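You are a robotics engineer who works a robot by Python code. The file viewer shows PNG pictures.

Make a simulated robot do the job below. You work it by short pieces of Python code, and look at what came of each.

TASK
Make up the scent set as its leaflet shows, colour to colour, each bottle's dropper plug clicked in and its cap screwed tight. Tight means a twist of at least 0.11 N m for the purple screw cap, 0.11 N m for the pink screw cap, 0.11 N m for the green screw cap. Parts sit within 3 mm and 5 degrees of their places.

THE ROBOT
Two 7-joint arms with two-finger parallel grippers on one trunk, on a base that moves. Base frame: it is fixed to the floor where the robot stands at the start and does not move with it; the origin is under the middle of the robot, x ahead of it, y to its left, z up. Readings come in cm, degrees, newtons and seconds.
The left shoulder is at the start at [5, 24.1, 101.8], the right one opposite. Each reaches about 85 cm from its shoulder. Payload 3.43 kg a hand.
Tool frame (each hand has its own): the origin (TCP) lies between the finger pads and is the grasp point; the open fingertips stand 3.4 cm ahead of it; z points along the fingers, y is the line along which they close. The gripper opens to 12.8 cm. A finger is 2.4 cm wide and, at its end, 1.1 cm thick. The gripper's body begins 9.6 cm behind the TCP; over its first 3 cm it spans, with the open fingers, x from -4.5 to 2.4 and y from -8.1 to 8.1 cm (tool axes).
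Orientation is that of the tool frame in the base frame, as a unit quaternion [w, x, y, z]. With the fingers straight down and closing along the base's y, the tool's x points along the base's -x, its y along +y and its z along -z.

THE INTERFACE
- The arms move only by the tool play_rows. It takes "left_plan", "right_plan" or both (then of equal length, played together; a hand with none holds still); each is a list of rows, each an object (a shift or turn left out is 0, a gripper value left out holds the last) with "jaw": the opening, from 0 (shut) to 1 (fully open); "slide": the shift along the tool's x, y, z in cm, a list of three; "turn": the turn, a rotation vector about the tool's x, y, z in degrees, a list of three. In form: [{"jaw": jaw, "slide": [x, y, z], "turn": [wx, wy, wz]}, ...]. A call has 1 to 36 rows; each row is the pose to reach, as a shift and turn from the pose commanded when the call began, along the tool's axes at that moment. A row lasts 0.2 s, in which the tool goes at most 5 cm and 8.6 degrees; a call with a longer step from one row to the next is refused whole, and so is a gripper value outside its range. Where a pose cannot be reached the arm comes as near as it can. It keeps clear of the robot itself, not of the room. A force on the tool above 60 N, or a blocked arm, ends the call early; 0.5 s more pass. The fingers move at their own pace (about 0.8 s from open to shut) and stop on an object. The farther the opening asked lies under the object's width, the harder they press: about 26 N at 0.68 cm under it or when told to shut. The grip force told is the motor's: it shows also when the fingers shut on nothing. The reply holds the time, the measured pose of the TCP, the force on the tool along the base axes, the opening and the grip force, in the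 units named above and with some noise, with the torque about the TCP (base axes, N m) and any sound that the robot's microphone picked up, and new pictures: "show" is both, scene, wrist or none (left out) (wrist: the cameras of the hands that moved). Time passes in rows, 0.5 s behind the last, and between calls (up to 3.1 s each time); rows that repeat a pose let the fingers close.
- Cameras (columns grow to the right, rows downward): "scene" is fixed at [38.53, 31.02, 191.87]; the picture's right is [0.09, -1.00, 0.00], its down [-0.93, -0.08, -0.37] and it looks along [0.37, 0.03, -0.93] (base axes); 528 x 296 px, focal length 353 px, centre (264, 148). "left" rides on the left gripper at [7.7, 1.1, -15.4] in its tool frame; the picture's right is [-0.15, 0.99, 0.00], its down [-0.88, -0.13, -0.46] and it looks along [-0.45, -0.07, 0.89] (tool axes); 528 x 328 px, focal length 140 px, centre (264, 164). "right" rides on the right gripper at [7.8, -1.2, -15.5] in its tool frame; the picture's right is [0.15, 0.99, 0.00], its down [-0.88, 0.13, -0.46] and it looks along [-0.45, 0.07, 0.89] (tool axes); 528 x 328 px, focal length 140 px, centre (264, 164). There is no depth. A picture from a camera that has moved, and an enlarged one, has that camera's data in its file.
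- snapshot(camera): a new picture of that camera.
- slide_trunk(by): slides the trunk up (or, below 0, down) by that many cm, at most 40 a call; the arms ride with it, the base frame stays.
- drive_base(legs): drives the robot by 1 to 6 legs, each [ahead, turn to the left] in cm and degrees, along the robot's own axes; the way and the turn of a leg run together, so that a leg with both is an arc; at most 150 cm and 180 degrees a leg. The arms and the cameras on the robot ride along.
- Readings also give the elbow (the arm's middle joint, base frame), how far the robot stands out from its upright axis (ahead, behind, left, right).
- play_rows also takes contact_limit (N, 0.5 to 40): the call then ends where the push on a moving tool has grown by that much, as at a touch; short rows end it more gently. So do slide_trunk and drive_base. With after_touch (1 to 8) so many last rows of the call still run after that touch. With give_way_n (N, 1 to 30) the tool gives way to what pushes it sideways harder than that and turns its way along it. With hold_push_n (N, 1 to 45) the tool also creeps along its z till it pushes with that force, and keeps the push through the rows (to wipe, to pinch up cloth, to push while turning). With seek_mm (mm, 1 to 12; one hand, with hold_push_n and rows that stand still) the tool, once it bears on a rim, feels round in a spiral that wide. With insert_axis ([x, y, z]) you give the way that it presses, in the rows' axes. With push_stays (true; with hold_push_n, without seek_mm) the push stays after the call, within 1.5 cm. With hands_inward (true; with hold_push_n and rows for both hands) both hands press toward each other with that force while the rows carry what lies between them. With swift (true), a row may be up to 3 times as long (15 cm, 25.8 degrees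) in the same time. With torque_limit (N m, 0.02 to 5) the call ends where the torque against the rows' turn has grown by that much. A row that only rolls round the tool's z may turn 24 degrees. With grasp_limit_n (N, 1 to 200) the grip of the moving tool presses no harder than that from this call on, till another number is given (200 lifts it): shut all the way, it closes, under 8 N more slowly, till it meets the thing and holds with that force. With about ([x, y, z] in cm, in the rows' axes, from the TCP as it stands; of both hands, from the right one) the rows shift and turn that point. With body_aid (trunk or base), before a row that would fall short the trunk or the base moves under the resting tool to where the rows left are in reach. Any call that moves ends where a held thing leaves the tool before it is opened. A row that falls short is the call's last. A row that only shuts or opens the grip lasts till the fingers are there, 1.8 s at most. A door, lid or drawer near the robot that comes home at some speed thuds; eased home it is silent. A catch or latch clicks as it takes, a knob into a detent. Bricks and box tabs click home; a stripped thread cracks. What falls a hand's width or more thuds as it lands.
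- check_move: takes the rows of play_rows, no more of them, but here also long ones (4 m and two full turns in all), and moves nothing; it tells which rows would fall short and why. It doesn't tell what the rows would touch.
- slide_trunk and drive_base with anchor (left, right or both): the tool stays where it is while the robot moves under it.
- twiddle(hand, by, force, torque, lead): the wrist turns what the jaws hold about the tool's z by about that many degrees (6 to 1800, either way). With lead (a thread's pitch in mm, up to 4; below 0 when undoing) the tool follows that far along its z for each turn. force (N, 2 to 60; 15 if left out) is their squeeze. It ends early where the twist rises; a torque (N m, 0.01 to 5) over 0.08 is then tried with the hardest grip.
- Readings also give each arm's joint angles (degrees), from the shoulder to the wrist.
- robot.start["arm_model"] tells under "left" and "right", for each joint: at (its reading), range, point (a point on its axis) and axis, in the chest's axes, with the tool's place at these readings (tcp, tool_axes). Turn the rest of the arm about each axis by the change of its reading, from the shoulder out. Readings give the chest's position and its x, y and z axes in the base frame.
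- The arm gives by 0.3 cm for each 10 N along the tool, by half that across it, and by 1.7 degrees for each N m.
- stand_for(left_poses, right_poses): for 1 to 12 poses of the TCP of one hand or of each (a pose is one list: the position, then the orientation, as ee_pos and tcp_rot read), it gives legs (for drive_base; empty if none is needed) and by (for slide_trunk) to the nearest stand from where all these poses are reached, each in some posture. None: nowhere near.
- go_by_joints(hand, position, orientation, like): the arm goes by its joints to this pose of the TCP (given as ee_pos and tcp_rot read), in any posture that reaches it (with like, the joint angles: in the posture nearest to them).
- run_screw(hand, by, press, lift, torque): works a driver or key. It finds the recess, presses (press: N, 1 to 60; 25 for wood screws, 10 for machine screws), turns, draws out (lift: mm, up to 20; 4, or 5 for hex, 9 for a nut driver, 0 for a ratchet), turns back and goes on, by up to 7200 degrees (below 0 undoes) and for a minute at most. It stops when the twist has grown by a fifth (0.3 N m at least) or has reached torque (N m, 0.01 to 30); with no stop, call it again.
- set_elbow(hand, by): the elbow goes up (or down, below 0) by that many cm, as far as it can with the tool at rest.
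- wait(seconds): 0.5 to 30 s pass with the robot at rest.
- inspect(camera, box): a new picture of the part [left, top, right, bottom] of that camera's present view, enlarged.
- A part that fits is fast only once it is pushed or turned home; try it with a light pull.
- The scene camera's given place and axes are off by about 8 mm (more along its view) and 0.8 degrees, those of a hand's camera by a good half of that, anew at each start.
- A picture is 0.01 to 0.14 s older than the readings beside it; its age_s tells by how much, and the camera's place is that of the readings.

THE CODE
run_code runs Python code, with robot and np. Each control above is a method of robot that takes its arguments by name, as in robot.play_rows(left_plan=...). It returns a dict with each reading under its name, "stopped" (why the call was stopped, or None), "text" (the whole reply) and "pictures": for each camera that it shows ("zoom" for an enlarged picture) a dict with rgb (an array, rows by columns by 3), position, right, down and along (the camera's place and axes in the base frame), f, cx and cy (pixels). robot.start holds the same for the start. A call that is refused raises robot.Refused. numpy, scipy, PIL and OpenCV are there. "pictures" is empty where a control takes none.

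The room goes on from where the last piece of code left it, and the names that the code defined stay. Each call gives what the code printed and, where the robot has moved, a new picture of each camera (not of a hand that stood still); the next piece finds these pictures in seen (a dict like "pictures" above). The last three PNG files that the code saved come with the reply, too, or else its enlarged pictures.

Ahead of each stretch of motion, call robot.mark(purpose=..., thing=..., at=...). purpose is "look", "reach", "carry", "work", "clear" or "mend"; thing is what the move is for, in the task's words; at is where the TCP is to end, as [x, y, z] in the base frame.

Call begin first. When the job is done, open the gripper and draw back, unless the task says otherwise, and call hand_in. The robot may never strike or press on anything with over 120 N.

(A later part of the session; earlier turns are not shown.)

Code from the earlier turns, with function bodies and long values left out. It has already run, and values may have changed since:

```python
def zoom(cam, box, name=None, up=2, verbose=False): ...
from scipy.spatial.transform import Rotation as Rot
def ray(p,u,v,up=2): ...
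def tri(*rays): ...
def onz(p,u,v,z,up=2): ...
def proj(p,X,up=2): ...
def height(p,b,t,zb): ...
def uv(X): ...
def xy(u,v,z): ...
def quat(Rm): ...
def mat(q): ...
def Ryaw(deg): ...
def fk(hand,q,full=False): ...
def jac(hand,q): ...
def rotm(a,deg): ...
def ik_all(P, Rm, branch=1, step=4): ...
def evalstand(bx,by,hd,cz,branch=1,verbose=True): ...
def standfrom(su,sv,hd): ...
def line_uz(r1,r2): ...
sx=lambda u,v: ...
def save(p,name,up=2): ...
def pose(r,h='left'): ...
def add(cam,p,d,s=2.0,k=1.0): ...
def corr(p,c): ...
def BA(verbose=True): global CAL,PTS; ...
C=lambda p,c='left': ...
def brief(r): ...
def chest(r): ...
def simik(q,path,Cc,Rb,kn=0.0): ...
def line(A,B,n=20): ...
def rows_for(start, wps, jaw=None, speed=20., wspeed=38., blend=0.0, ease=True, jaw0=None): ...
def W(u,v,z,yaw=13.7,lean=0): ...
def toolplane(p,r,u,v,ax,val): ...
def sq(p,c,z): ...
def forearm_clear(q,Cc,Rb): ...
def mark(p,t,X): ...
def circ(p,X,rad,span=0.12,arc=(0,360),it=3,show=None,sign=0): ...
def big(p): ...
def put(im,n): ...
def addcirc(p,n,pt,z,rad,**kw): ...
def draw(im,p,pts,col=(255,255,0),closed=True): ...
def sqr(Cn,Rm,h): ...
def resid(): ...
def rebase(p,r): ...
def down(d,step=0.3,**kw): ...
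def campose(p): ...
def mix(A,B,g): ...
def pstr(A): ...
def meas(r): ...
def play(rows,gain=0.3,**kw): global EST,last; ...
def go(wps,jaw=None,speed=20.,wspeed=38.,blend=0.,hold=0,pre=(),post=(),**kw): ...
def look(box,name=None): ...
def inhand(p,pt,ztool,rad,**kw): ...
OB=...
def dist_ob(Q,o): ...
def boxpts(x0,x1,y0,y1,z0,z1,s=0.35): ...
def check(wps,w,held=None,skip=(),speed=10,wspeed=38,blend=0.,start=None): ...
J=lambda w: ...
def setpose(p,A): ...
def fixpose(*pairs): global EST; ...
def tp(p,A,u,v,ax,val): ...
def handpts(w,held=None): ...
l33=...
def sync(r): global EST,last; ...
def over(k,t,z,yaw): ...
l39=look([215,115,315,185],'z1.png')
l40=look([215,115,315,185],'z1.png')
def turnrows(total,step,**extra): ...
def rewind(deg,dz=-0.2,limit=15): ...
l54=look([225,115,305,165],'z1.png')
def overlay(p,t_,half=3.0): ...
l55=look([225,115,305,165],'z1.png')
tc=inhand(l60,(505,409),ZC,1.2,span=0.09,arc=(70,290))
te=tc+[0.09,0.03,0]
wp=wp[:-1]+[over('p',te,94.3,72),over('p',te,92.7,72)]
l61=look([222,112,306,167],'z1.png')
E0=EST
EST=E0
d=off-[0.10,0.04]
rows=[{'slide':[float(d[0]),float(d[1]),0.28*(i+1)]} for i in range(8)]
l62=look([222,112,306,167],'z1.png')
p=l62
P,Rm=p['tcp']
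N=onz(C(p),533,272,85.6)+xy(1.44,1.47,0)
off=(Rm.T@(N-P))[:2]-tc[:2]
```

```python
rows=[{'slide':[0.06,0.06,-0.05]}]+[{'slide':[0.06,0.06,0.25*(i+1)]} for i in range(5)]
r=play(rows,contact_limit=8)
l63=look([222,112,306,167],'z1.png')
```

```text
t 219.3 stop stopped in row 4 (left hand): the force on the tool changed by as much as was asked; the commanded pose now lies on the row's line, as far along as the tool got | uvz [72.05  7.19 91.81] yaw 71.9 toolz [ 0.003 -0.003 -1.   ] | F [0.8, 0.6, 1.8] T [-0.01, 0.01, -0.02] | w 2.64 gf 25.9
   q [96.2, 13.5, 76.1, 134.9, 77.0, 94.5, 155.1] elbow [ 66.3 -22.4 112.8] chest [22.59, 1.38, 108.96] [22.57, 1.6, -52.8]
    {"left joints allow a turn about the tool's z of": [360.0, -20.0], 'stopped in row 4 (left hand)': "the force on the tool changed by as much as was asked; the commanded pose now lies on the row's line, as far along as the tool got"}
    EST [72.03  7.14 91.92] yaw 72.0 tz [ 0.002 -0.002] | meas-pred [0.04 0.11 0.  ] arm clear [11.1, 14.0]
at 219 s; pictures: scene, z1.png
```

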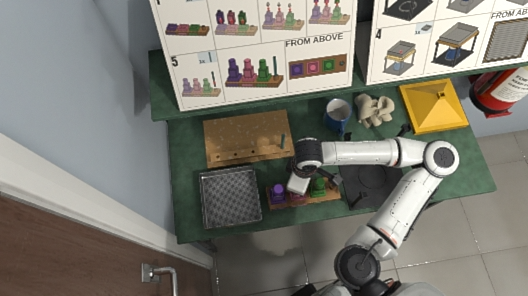

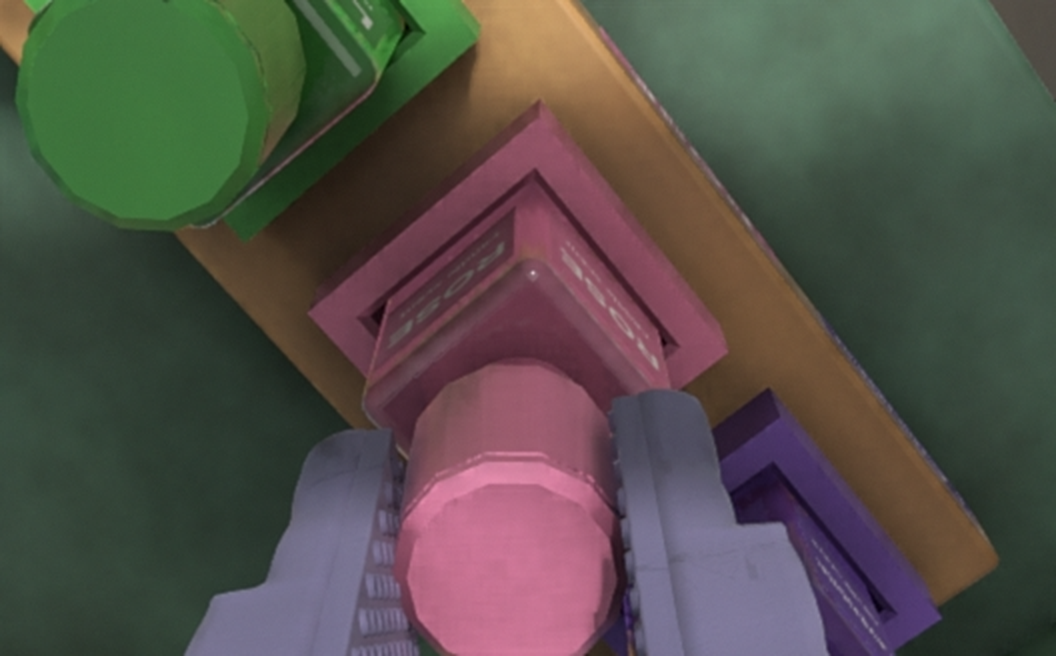

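```python
rows=[{'slide':[0.03,0.03,-0.18]},{'slide':[0.06,0.06,-0.18]}]+[{'slide':[0.06,0.06,-0.18+0.25*(i+1)]} for i in range(6)]
r=play(rows,contact_limit=8)
l64=look([222,112,306,167],'z1.png')
```

```text
t 220.9 stop stopped in row 5 (left hand): the force on the tool changed by as much as was asked; the commanded pose now lies on the row's line, as far along as the tool got | uvz [71.85  7.11 91.9 ] yaw 71.9 toolz [ 0.001 -0.002 -1.   ] | F [0.5, -0.7, -0.2] T [0.02, -0.02, 0.0] | w 2.64 gf 25.7
   q [96.2, 13.4, 76.1, 135.2, 77.0, 94.5, 154.9] elbow [ 66.4 -22.2 112.9] chest [22.59, 1.38, 108.96] [22.57, 1.6, -52.8]
    {"left joints allow a turn about the tool's z of": [360.0, -20.0], 'stopped in row 5 (left hand)': "the force on the tool changed by as much as was asked; the commanded pose now lies on the row's line, as far along as the tool got"}
    EST [71.91  7.11 91.89] yaw 72.0 tz [ 0.002 -0.003] | meas-pred [-0.09 -0.01  0.  ] arm clear [11.2, 14.0]
at 221 s; pictures: scene, z1.png
```

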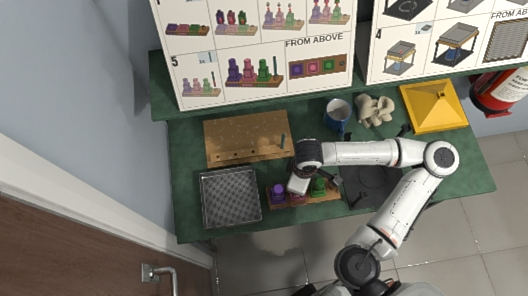

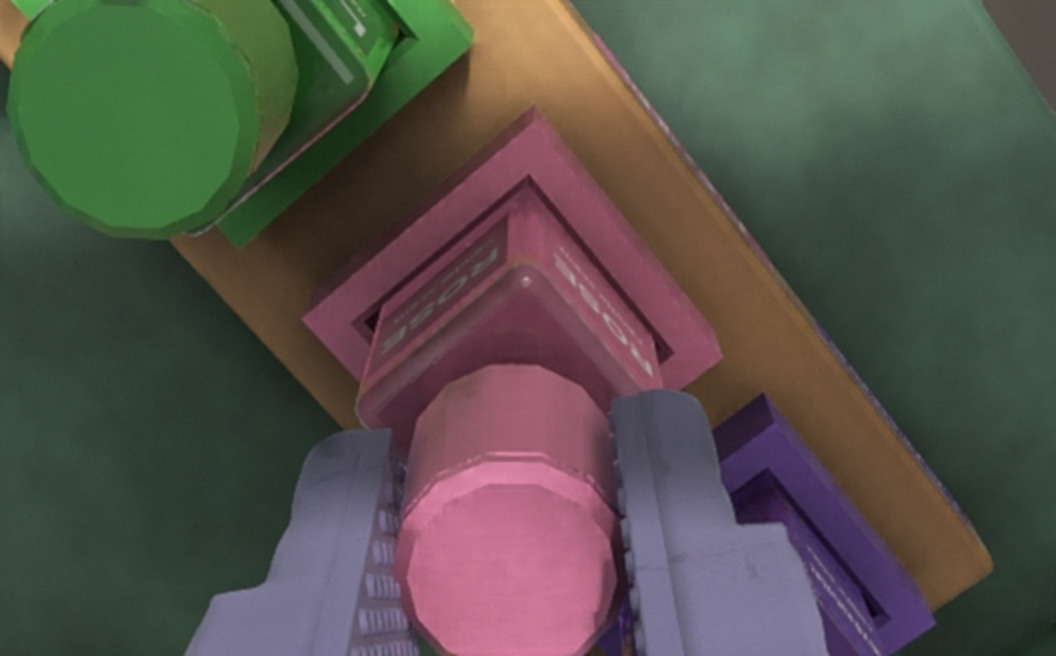

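```python
mark('mend','pink screw cap',xy(71.97,7.1,90.95))
r=play([{'slide':[0.0,-0.02,-0.35]},{'slide':[0.03,-0.06,-0.35]}],gain=0.8)
l65=look([222,112,306,167],'z1.png')
def rim(p,zb=4.72):
    P,Rm=p['tcp']; X,rr,e=circ(C(p),P+Rm@[-0.08,0,zb],1.4,span=0.13,arc=np.array([125,235])+np.degrees(np.arctan2(-Rm[0,1],Rm[1,1]))-13.7)
    t=Rm.T@(X-P); return np.array([t[0]+rr-1.4,t[1]]),round(rr,3)
for nm,p in [('l39',l39),('l40',l40),('l54',l54),('l55',l55),('l61',l61),('l62',l62),('l64',l64),('l65',l65)]: print(nm,rim(p))
```

```text
t 221.4 stop None | uvz [71.91  7.07 92.3 ] yaw 71.9 toolz [ 0.001 -0.002 -1.   ] | F [-0.6, -0.2, 0.5] T [0.0, -0.01, 0.01] | w 2.64 gf 25.9
   q [96.3, 13.2, 75.5, 135.1, 76.5, 94.8, 155.1] elbow [ 66.3 -22.5 112.7] chest [22.6, 1.38, 108.97] [22.57, 1.6, -52.8]
    {"left joints allow a turn about the tool's z of": [360.0, -20.0]}
    EST [71.94  7.06 92.22] yaw 71.9 tz [ 0.002 -0.003] | meas-pred [-0.   -0.   -0.02] arm clear [11.2, 14.0]
l39 (array([-0.017, -0.021]), np.float64(1.357))
l40 (array([-0.034, -0.026]), np.float64(1.386))
l54 (array([ 0.027, -0.012]), np.float64(1.371))
l55 (array([ 0.027, -0.013]), np.float64(1.371))
l61 (array([-0.017, -0.043]), np.float64(1.404))
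l62 (array([-0.021, -0.032]), np.float64(1.421))
l64 (array([-0.014, -0.023]), np.float64(1.388))
l65 (array([-0.013, -0.021]), np.float64(1.387))
at 221 s; pictures: scene, z1.png
```

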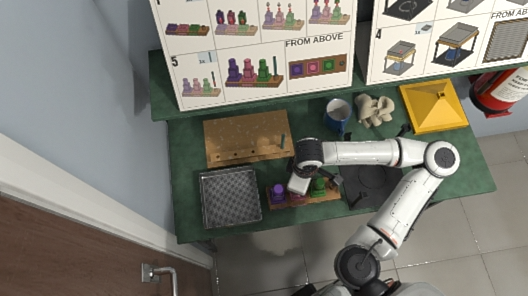

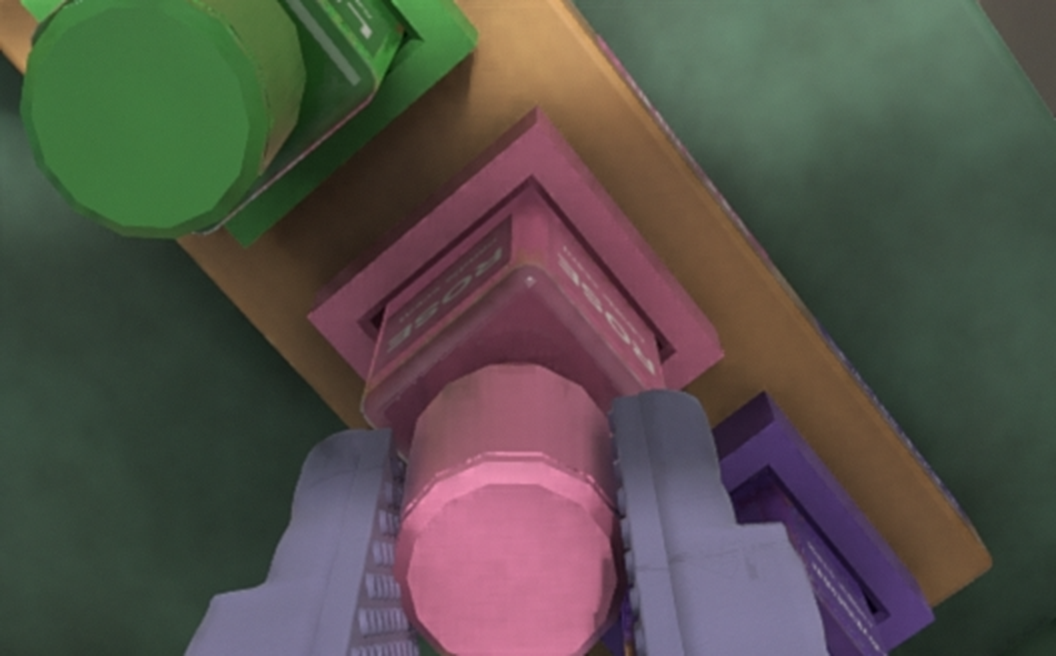

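```python
E0=EST; fixpose((l64,dict(pBR=(301,321),pFR=(534,120),pFL=(723,356),gBL=(239,250),gFL=(475,42),vFL=(937,623))))
P,Rm=l64['tcp']; N=onz(C(l64),525,280,85.6)+xy(1.44,1.47,0); print((Rm.T@(N-P))[:2]-tc[:2],P[2],uv(N)); EST=E0
fixpose((l65,dict(pBR=(306,318),pFR=(537,121),pFL=(724,355),gBL=(246,249),gFL=(479,44),vFL=(935,618))))
P,Rm=l65['tcp']; N=onz(C(l65),528,279,85.6)+xy(1.44,1.47,0); off=(Rm.T@(N-P))[:2]-tc[:2]; print(off,P[2],uv(N))
d=(off-[0.105,0.035])*0.8; print(d)
rows=[{'slide':[float(d[0]),float(d[1]),0.0]}]+[{'slide':[float(d[0]),float(d[1]),0.22*(i+1)]} for i in range(7)]
r=play(rows,contact_limit=6)
l66=look([222,112,306,167],'z1.png')
```

```text
fix [ 0.02 -0.   -0.06] [-0.01  0.01  0.02] res [1.0, -3.0, -0.0, 1.0, 1.0, 0.0, -0.0, -1.0, -2.0, 3.0, 0.0, -0.0] -> [71.93  7.11 91.83] yaw 72.0 tz [ 0.002 -0.003]
[ 0.069 -0.031] 91.83424806822013 [71.953  7.048 85.6  ]
fix [-0.01 -0.03 -0.05] [-0.01  0.01  0.07] res [1.0, -1.0, 0.0, 0.0, 1.0, -1.0, -0.0, -1.0, -2.0, 3.0, 0.0, -0.0] -> [71.92  7.03 92.17] yaw 72.0 tz [ 0.001 -0.003]
[-0.014 -0.002] 92.16929881851952 [71.964  7.047 85.6  ]
[-0.095 -0.03 ]
t 222.9 stop stopped in row 5 (left hand): the force on the tool changed by as much as was asked; the commanded pose now lies on the row's line, as far along as the tool got | uvz [71.91  7.19 91.96] yaw 71.9 toolz [ 0.001 -0.002 -1.   ] | F [-0.4, 0.1, 1.8] T [0.02, -0.01, -0.06] | w 2.64 gf 26.3
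   q [96.1, 13.4, 76.0, 135.0, 77.0, 94.6, 155.1] elbow [ 66.5 -22.3 112.4] chest [22.59, 1.38, 108.96] [22.57, 1.6, -52.8]
    {"left joints allow a turn about the tool's z of": [360.0, -20.0], 'stopped in row 5 (left hand)': "the force on the tool changed by as much as was asked; the commanded pose now lies on the row's line, as far along as the tool got"}
    EST [71.98  7.1  91.86] yaw 71.9 tz [ 0.002 -0.003] | meas-pred [-0.03  0.03  0.  ] arm clear [11.2, 13.9]
at 223 s; pictures: scene, z1.png
```

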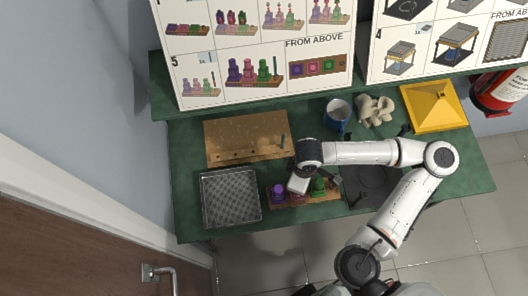

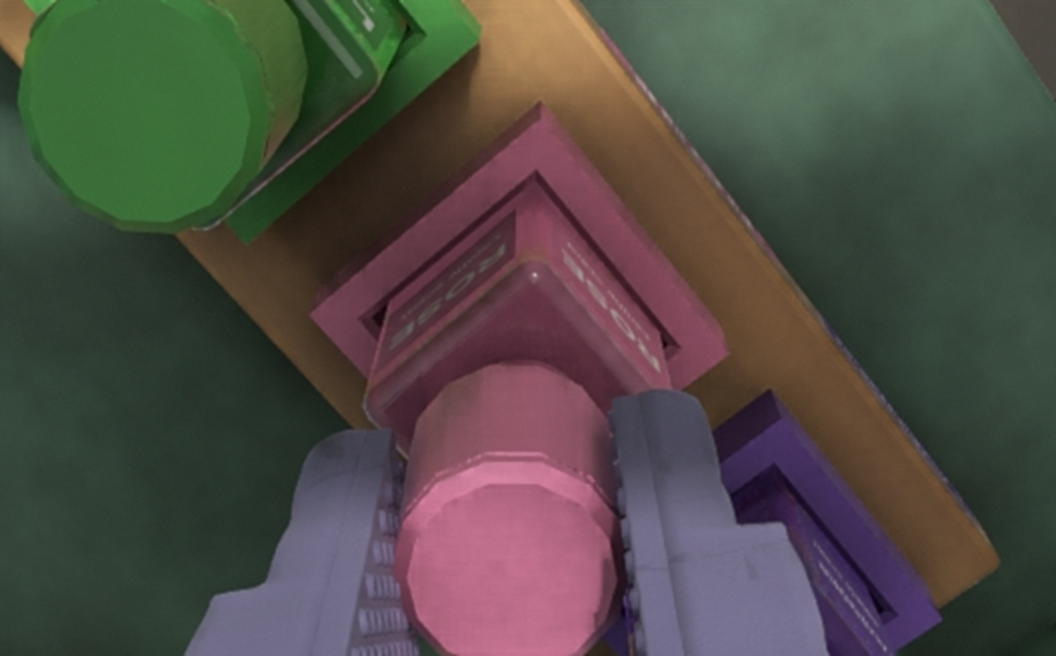

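```python
mark('work','pink screw cap',xy(71.97,7.1,90.3))
r=play([{'slide':[0,0,0]}]*4,hold_push_n=8,seek_mm=2.5)
l67=look([222,112,306,167],'z1.png')
```

```text
t 228.3 stop stopped in row 4 (left hand): it sank and bears again, or is held from two sides; the commanded pose is now the measured one | uvz [71.99  7.4  91.05] yaw 72.0 toolz [ 0.003 -0.012 -1.   ] | F [-0.4, -0.7, 0.5] T [0.04, -0.01, -0.01] | w 2.64 gf 25.8
   q [95.9, 14.5, 77.8, 135.3, 78.4, 94.1, 154.1] elbow [ 66.9 -21.9 112.5] chest [22.6, 1.38, 108.96] [22.57, 1.6, -52.8]
    {'left_mean force': [0.33, -0.41, 6.71], 'right_mean force': [-0.09, -0.04, 0.09], "left joints allow a turn about the tool's z of": [360.0, -20.0], 'the left tool went since the first touch': [-0.14, 0.19, -0.82], 'stopped in row 4 (left hand)': 'it sank and bears again, or is held from two sides; the commanded pose is now the measured one'}
    EST [72.    7.4  91.07] yaw 72.0 tz [ 0.002 -0.008] | meas-pred [0. 0. 0.] arm clear [11.2, 13.9]
at 228 s; pictures: scene, left, z1.png
```

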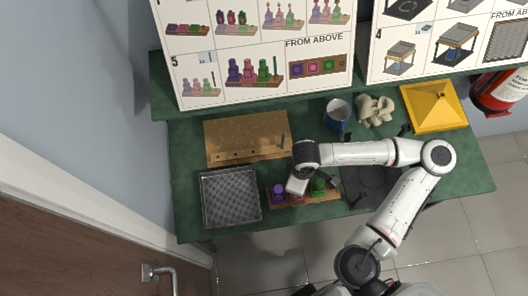

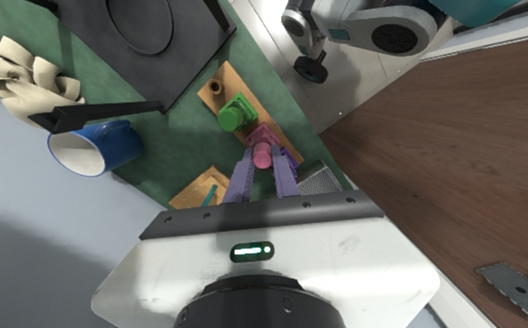

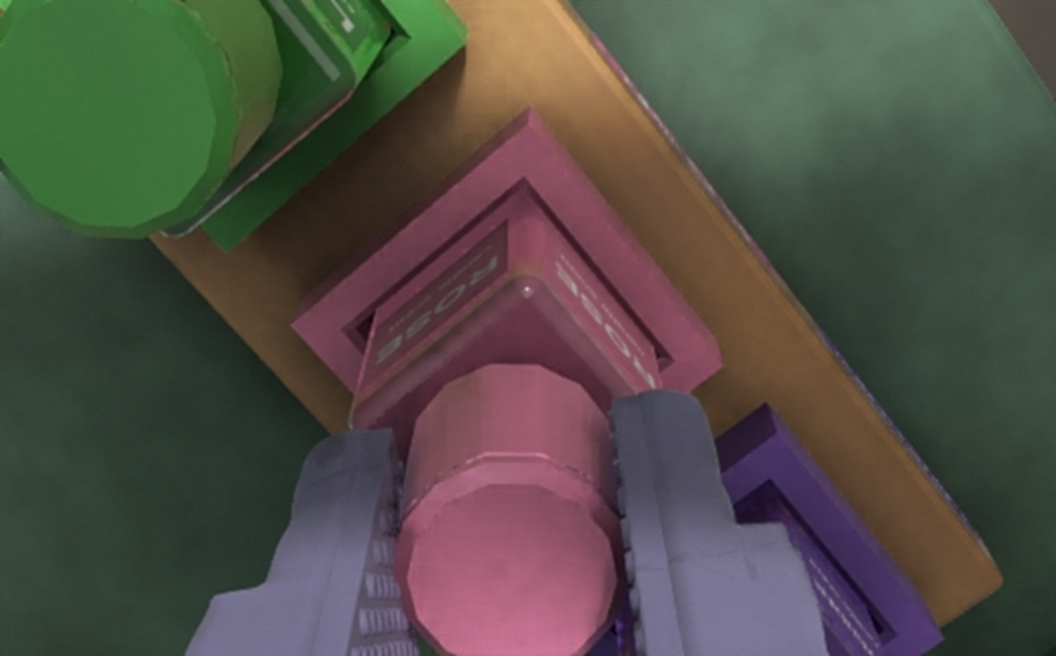

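```python
fixpose((l67,dict(pBR=(289,326),pFR=(530,123),pFL=(724,365),gBL=(226,255),gFL=(468,41),vFL=(945,639))))
d=EST[1].T@(xy(72.04,7.15,EST[0][2])-EST[0]); s=[float(d[0]),float(d[1]),0.0]; print(s)
rows=[{'slide':s,'turn':[0,0,8]}]+[{'slide':s,'turn':[0,0,float(a)]} for a in np.linspace(8,315,22)[1:]]
r=play(rows,hold_push_n=6,torque_limit=0.09,grasp_limit_n=15)
if not r['stopped']:
    r=rewind(315,dz=-0.25)
    r=play(turnrows(315,15),hold_push_n=6,torque_limit=0.09)
    if not r['stopped']:
        r=rewind(315,dz=-0.25)
l68=look([215,115,315,185],'z1.png'); s68=zoom('scene',[260,165,348,214],'z2.png')
```

```text
fix [-0.04 -0.1  -0.06] [-0.02  0.02  0.01] res [1.0, -1.0, -1.0, -1.0, 1.0, -0.0, -0.0, -1.0, -1.0, 3.0, -0.0, 0.0] -> [71.96  7.3  91.01] yaw 72.0 tz [ 0.001 -0.008]
[0.0892818751748182, -0.14598621985097965, 0.0]
t 233.1 stop None | uvz [71.88  7.15 90.79] yaw 116.8 toolz [-0.004 -0.007 -1.   ] | F [-1.8, -1.1, 5.8] T [-0.04, 0.04, 0.02] | w 2.66 gf 16.8
   q [138.3, 9.3, 89.7, 135.2, 56.8, 53.2, -143.6] elbow [ 60.7 -14.6 131.6] chest [22.56, 1.35, 108.97] [22.57, 1.6, -52.8]
    {"left joints allow a turn about the tool's z of": [60.0, -330.0]}
    EST [71.99  7.14 90.77] yaw 116.9 tz [-0.001 -0.008] | meas-pred [-0.09 -0.01  0.  ] arm clear [11.1, 22.4]
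t 238.8 stop None | uvz [72.01  7.15 90.82] yaw 72.2 toolz [ 0.    -0.006 -1.   ] | F [-0.4, -0.8, -0.4] T [-0.02, -0.05, -0.01] | w 2.64 gf 15.6
   q [93.5, 14.2, 78.0, 135.2, 79.7, 95.8, 154.6] elbow [ 66.9 -22.1 111.3] chest [22.6, 1.38, 108.97] [22.57, 1.6, -52.8]
    {"left joints allow a turn about the tool's z of": [360.0, -20.0]}
    EST [72.03  7.14 90.92] yaw 72.0 tz [-0.    -0.008] | meas-pred [ 0.06 -0.01 -0.18] arm clear [11.0, 12.7]
t 243.3 stop None | uvz [72.04  7.15 90.51] yaw 117.1 toolz [-0.004 -0.004 -1.   ] | F [-1.7, -0.3, 5.8] T [-0.03, 0.08, 0.02] | w 2.65 gf 15.2
   q [131.9, 9.7, 88.3, 135.1, 61.7, 58.4, -147.4] elbow [ 62.  -16.2 129.2] chest [22.55, 1.38, 108.97] [22.57, 1.6, -52.8]
    {"left joints allow a turn about the tool's z of": [60.0, -330.0]}
    EST [72.03  7.14 90.54] yaw 117.0 tz [-0.003 -0.006] | meas-pred [ 0.01 -0.    0.  ] arm clear [11.0, 22.2]
t 248.9 stop None | uvz [71.97  7.13 90.65] yaw 71.9 toolz [ 0.003 -0.014 -1.   ] | F [-0.2, 0.4, -0.5] T [0.02, 0.0, -0.01] | w 2.66 gf 14.9
   q [91.7, 14.7, 78.1, 135.5, 80.8, 97.5, 153.8] elbow [ 67.1 -21.9 110.5] chest [22.6, 1.38, 108.97] [22.57, 1.6, -52.8]
    {"left joints allow a turn about the tool's z of": [360.0, -20.0]}
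    EST [72.01  7.15 90.72] yaw 72.0 tz [ 0.001 -0.01 ] | meas-pred [-0.05  0.01 -0.14] arm clear [11.2, 11.9]
at 249 s; pictures: scene, left, z1.png, z2.png
```

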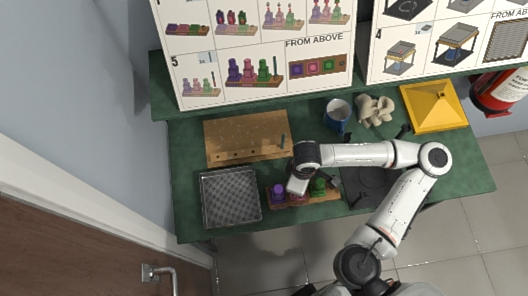

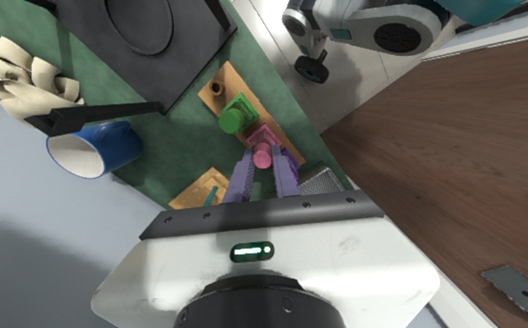

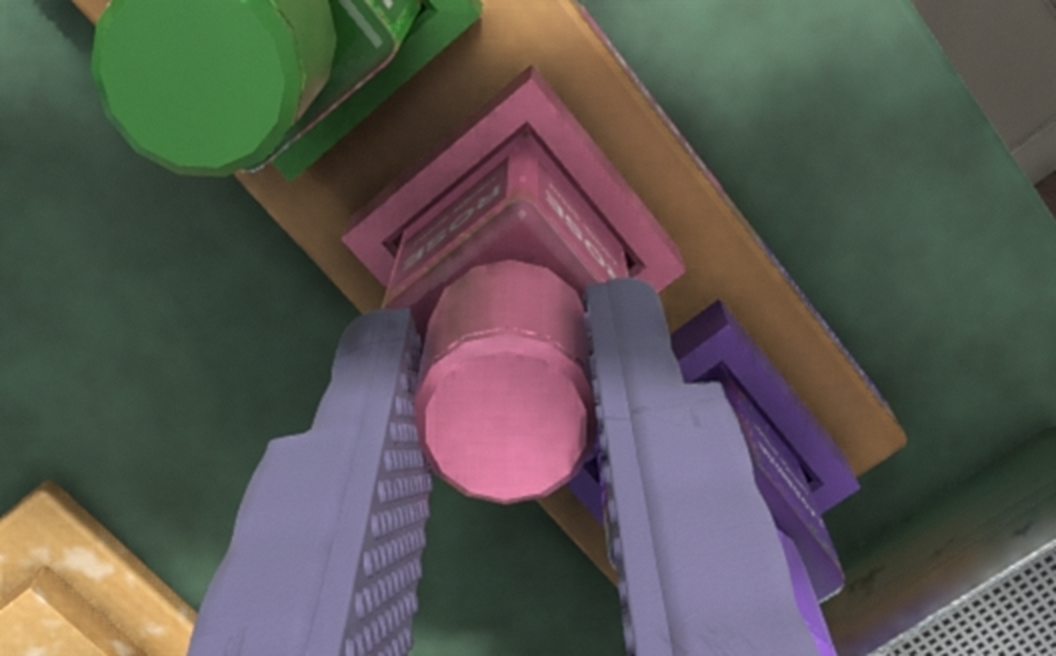

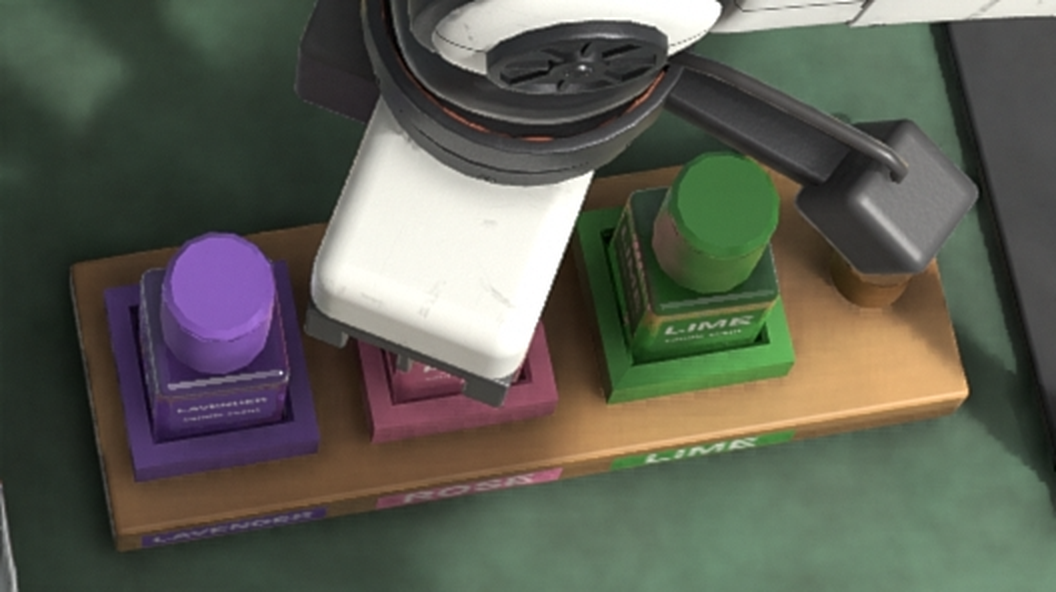

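```python
an=list(np.arange(8,57,8))+[61,65,69,72,75,78,80.5,83,85,87,89,91]
r=play([{'turn':[0,0,float(a)],'jaw':0.0} for a in an],hold_push_n=10,torque_limit=0.24,grasp_limit_n=200)
l69=look([225,130,305,182],'z1.png')
```

```text
t 255.5 stop None | uvz [72.04  7.12 90.58] yaw -18.8 toolz [ 0.002 -0.012 -1.   ] | F [0.8, -2.7, 8.6] T [0.03, 0.04, 0.16] | w 2.65 gf 25.0
   q [98.5, 13.2, 79.7, 135.4, 78.4, 90.5, 64.7] elbow [ 66.6 -22.5 113.9] chest [22.56, 1.35, 108.96] [22.57, 1.6, -52.8]
    {"left joints allow a turn about the tool's z of": [290.0, -110.0]}
    EST [71.98  7.11 90.6 ] yaw -18.9 tz [ 0.001 -0.011] | meas-pred [-0.04 -0.06  0.  ] arm clear [11.1, 15.0]
at 255 s; pictures: scene, left, z1.png
```

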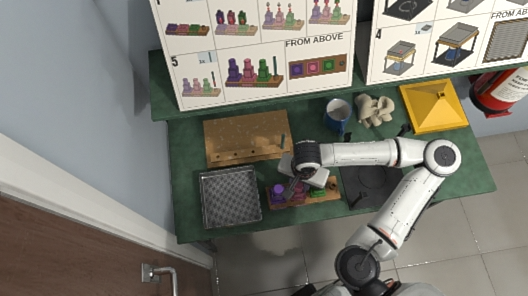

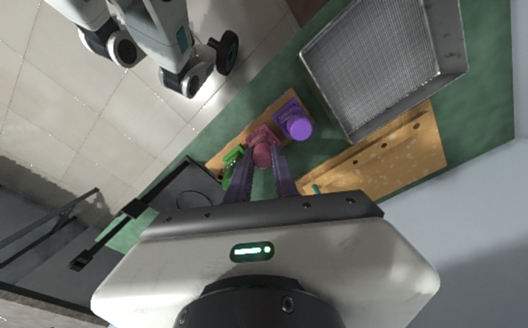

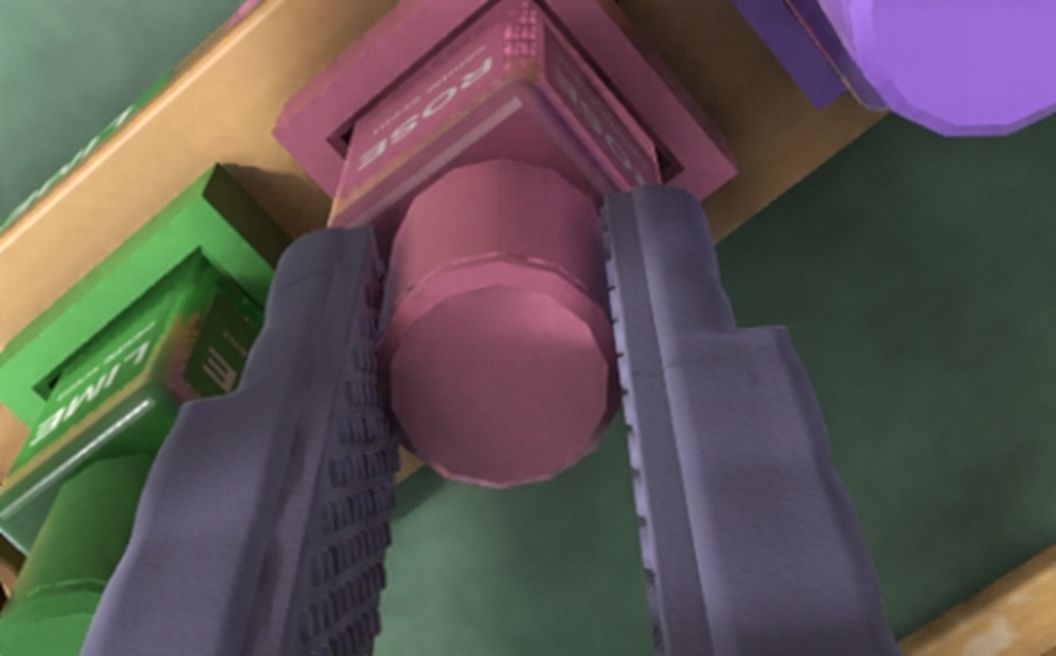

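```python
r=play(turnrows(3,1.5),hold_push_n=10,torque_limit=0.25)
```

```text
t 256.2 stop None | uvz [72.04  7.12 90.57] yaw -21.6 toolz [ 0.003 -0.012 -1.   ] | F [0.3, -3.3, 11.4] T [-0.01, 0.02, 0.31] | w 2.66 gf 25.9
   q [98.8, 13.3, 79.9, 135.4, 78.4, 90.2, 61.9] elbow [ 66.3 -22.4 113.8] chest [22.51, 1.33, 109.07] [22.57, 1.6, -52.8]
    {"left joints allow a turn about the tool's z of": [280.0, -110.0]}
    EST [72.02  7.11 90.58] yaw -21.7 tz [ 0.002 -0.012] | meas-pred [0.07 0.   0.  ] arm clear [11.2, 15.3]
at 256 s; pictures: scene
```

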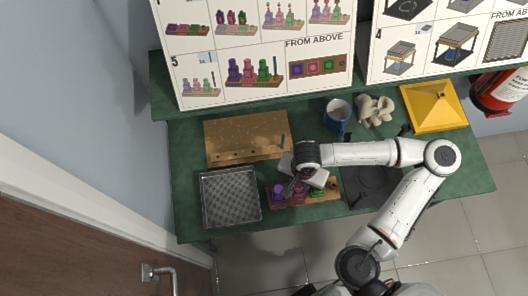

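```python
mark('clear','pink screw cap',xy(72,7.1,93.8))
rows,_=rows_for(EST,[W(72.1,7.05,94.3,-14),W(77,8,94.2,5)],4.2,12,38,0.9)
r=play([{'slide':[0,0,0],**J(4.2)}]+rows,gain=0.9)
OB['pneck']=(72.0,7.06,0,1.42,None,89.2); OB['rod']=(88.55,8.89,0,0.6,None,90.0)
l70=look([180,75,320,165],'z2.png')
wp=[W(80.3,8.88,85.0),W(84,8.88,84.5),W(88.5,8.88,84.45)]
check(wp,3.0,blend=0.9,speed=12)
mark('reach','rod',xy(88.5,8.88,84.45))
r=go(wp,jaw=3.0,speed=12,blend=0.9)
l71=look([215,125,315,205],'z1.png'); l71b=look([225,125,375,205],'z3.png')
```

```text
t 259.2 stop None | uvz [77.11  8.15 93.79] yaw 4.9 toolz [ 0.003  0.004 -1.   ] | F [0.2, 0.0, 0.2] T [0.0, -0.03, 0.01] | w 4.22 gf 0.1
   q [97.9, 17.9, 74.6, 123.4, 76.6, 96.2, 94.6] elbow [ 68.2 -20.3 113.4] chest [22.53, 1.47, 109.03] [22.57, 1.6, -52.8]
    {"left joints allow a turn about the tool's z of": [320.0, -80.0]}
    EST [77.06  8.11 93.75] yaw 4.9 tz [0.002 0.004] | meas-pred [0.07 0.12 0.  ] arm clear [6.2, 15.6]
9 rows {'rod': 0.89, 'rack': 1.1} forearm [ 2.5 11.6] q [ 91.  29.  92.  98.  90.  88. 119.] elbow [ 72.1 -16.3 109.3]
t 261.4 stop None | uvz [88.46  8.72 84.44] yaw 13.6 toolz [-0.004 -0.002 -1.   ] | F [0.4, 1.0, -0.1] T [-0.01, 0.0, 0.02] | w 3.01 gf 0.1
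   q [91.1, 28.5, 92.1, 98.5, 89.3, 87.4, 119.3] elbow [ 71.9 -16.5 109.4] chest [22.53, 1.47, 109.03] [22.57, 1.6, -52.8]
    {"left joints allow a turn about the tool's z of": [290.0, -50.0]}
    EST [88.5   8.78 84.46] yaw 13.6 tz [-0.002 -0.001] | meas-pred [-0.01 -0.18  0.02] arm clear [2.5, 11.7]
at 261 s; pictures: scene, left, z2.png, z1.png, z3.png
```

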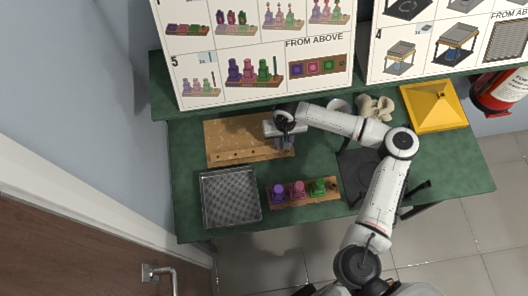

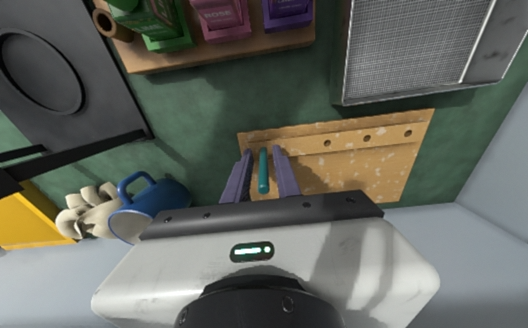

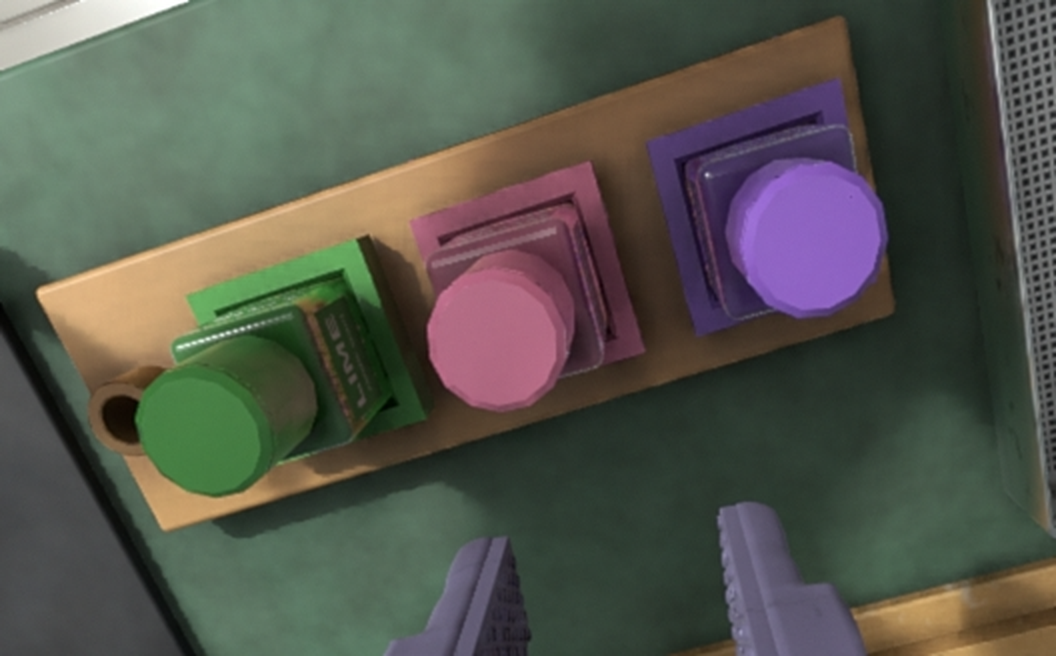

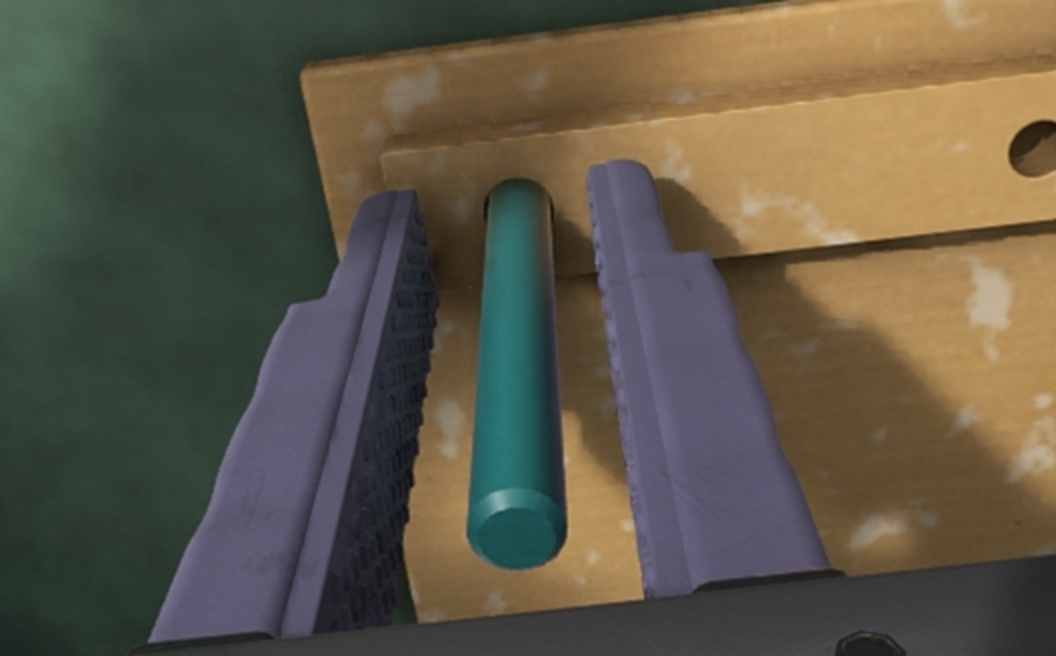

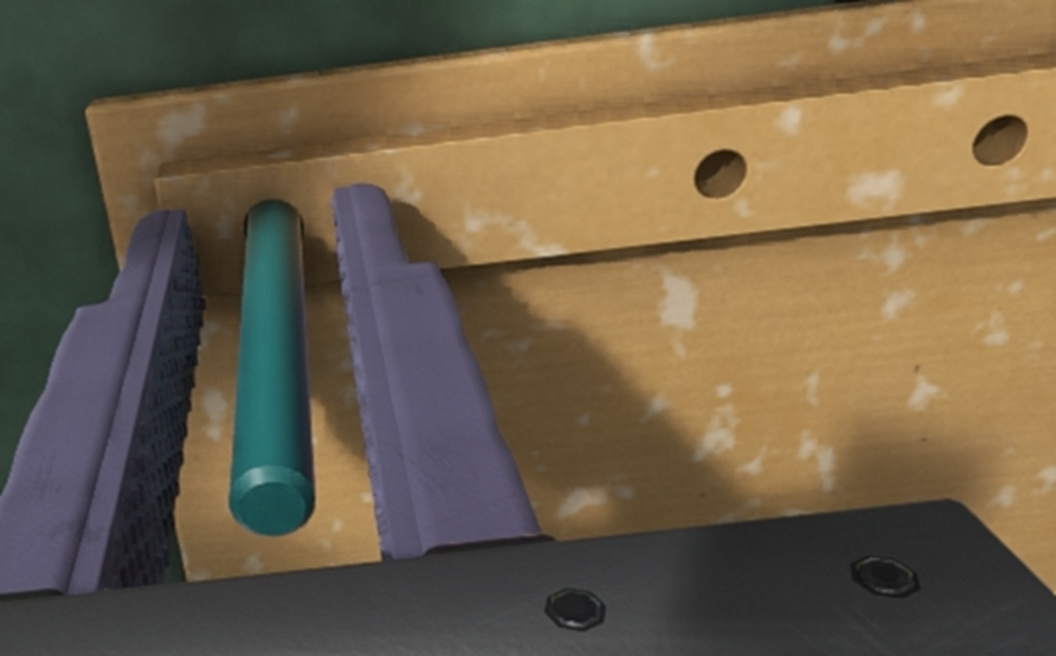

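```python
fixpose((l71,dict(bFR=(299,73),rFR=(381,153),rod=(517,538))),(l71b,dict(hole3=(721,173),hole2=(1000,140))))
ta=inhand(l71,(519,211),EST[0][2]-79.58,0.68,span=0.06,arc=(80,280))
tb=inhand(l71,(517,538),EST[0][2]-89.92,0.44,span=0.05,arc=(70,290))
X,rr,e=circ(C(l33),onz(C(l33),187,236,82.09),0.68,span=0.08); print('tube',uv(X),rr)
s=[0.0,float((ta[1]+tb[1])/2),0.0]
r=play([{'slide':s,'jaw':0.0}]*2)
l72=look([215,125,315,205],'z1.png')
tb=inhand(l72,(508,538),EST[0][2]-89.92,0.44,span=0.06,arc=(70,290))
```

```text
fix [ 0.04 -0.05 -0.11] [ 0.01 -0.02 -0.15] res [1.0, -2.0, 0.0, 1.0, -0.0, -0.0, -1.0, 2.0, 0.0, -0.0] -> [88.54  8.73 84.35] yaw 13.5 tz [-0.002 -0.001]
in hand [0.007 0.191 4.766] 0.647 0.009 world [88.522  8.916 79.58 ]
in hand [ 0.024  0.168 -5.574] 0.447 0.003 world [88.525  8.9   89.92 ]
tube [71.948 -4.706 82.09 ] 0.686239733186043
t 261.9 stop None | uvz [88.53  8.9  84.39] yaw 13.6 toolz [-0.002 -0.002 -1.   ] | F [-1.0, 0.2, -1.0] T [-0.01, 0.02, -0.02] | w 1.16 gf 26.0
   q [91.1, 28.8, 92.1, 98.4, 89.3, 87.3, 119.1] elbow [ 72.3 -16.3 109.7] chest [22.53, 1.48, 109.03] [22.57, 1.6, -52.8]
    {"left joints allow a turn about the tool's z of": [290.0, -50.0]}
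    EST [88.52  8.88 84.42] yaw 13.5 tz [-0.002 -0.001] | meas-pred [-0.04 -0.04  0.14] arm clear [2.5, 11.7]
in hand [-0.057  0.029 -5.496] 0.461 0.005 world [88.585  8.921 89.92 ]
at 262 s; pictures: scene, left, z1.png
```

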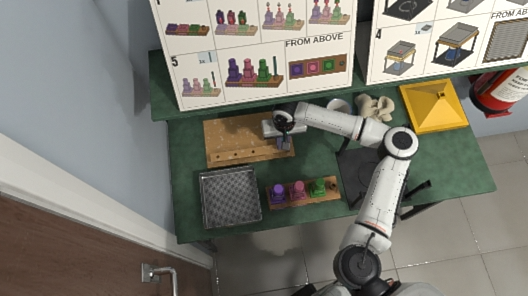

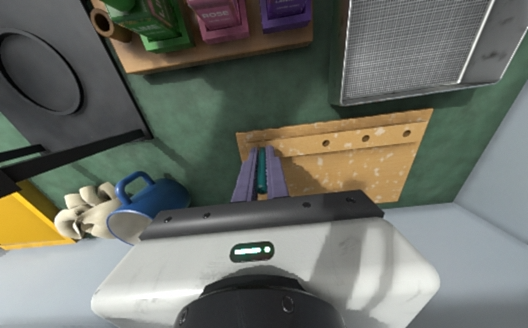

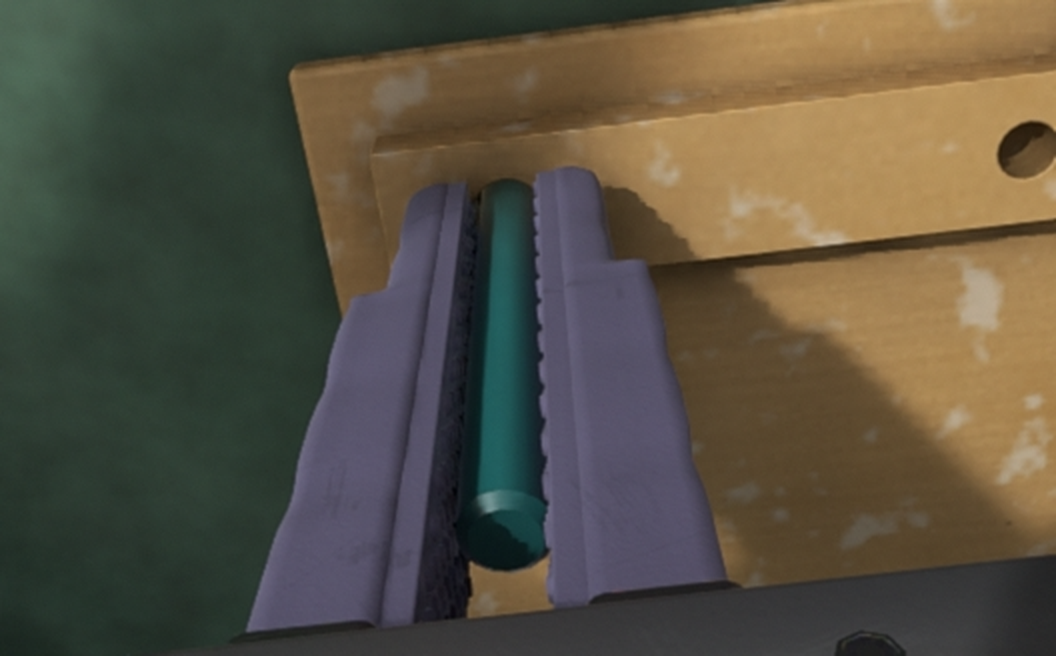

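```python
del OB['rod']; ROD=boxpts(-0.6,0.6,-0.6,0.6,3.8,6.07)
u1,v1=uv(EST[0])[:2]; A=W(u1,v1,86.05)
wp=[W(85,7,86.05),W(80.3,-1,86.1),W(76.5,-4.67,88.9),W(71.96,-4.67,88.75)]
check(wp,1.2,ROD,blend=0.8,speed=12,start=A)
_,path=rows_for(A,wp,None,12,38,0.8); path=[mix(EST,A,0.55),A]+path
rows=[{'slide':[float(x) for x in EST[1].T@(p-EST[0])],'turn':[float(x) for x in np.degrees(Rot.from_matrix(EST[1].T@R_).as_rotvec())]} for p,R_ in path]
print(robot.check_move(left_plan=rows)['text'])
mark('carry','rod',xy(71.96,-4.67,85.9))
r=play(rows,gain=0.7)
l73=look([215,118,335,200],'z1.png'); l73z=look([222,118,306,170],'z2.png')
```

```text
11 rows {'gbot': 1.95, 'gneck': 1.7, 'rack': 0.38, 'tube': 0.58, 'post2': 1.49, 'shelf': 1.02} forearm [ 0.9 11.1] q [ 94. -13.  85. 136.  83.  91. 123.] elbow [ 54.1 -28.8 111.4]
every row is in reach
t 264.9 stop None | uvz [71.87 -4.57 88.76] yaw 13.4 toolz [-0.002 -0.002 -1.   ] | F [-0.4, 0.2, 0.1] T [-0.01, 0.02, -0.03] | w 1.1 gf 26.3
   q [94.2, -12.8, 84.7, 136.7, 82.7, 91.3, 122.2] elbow [ 53.9 -28.6 111.2] chest [22.53, 1.47, 109.03] [22.57, 1.6, -52.8]
    {"left joints allow a turn about the tool's z of": [300.0, -50.0]}
    EST [71.9  -4.61 88.73] yaw 13.5 tz [-0.001 -0.001] | meas-pred [-0.08  0.09 -0.03] arm clear [11.5, 14.0]
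at 265 s; pictures: scene, left, z1.png, z2.png
```

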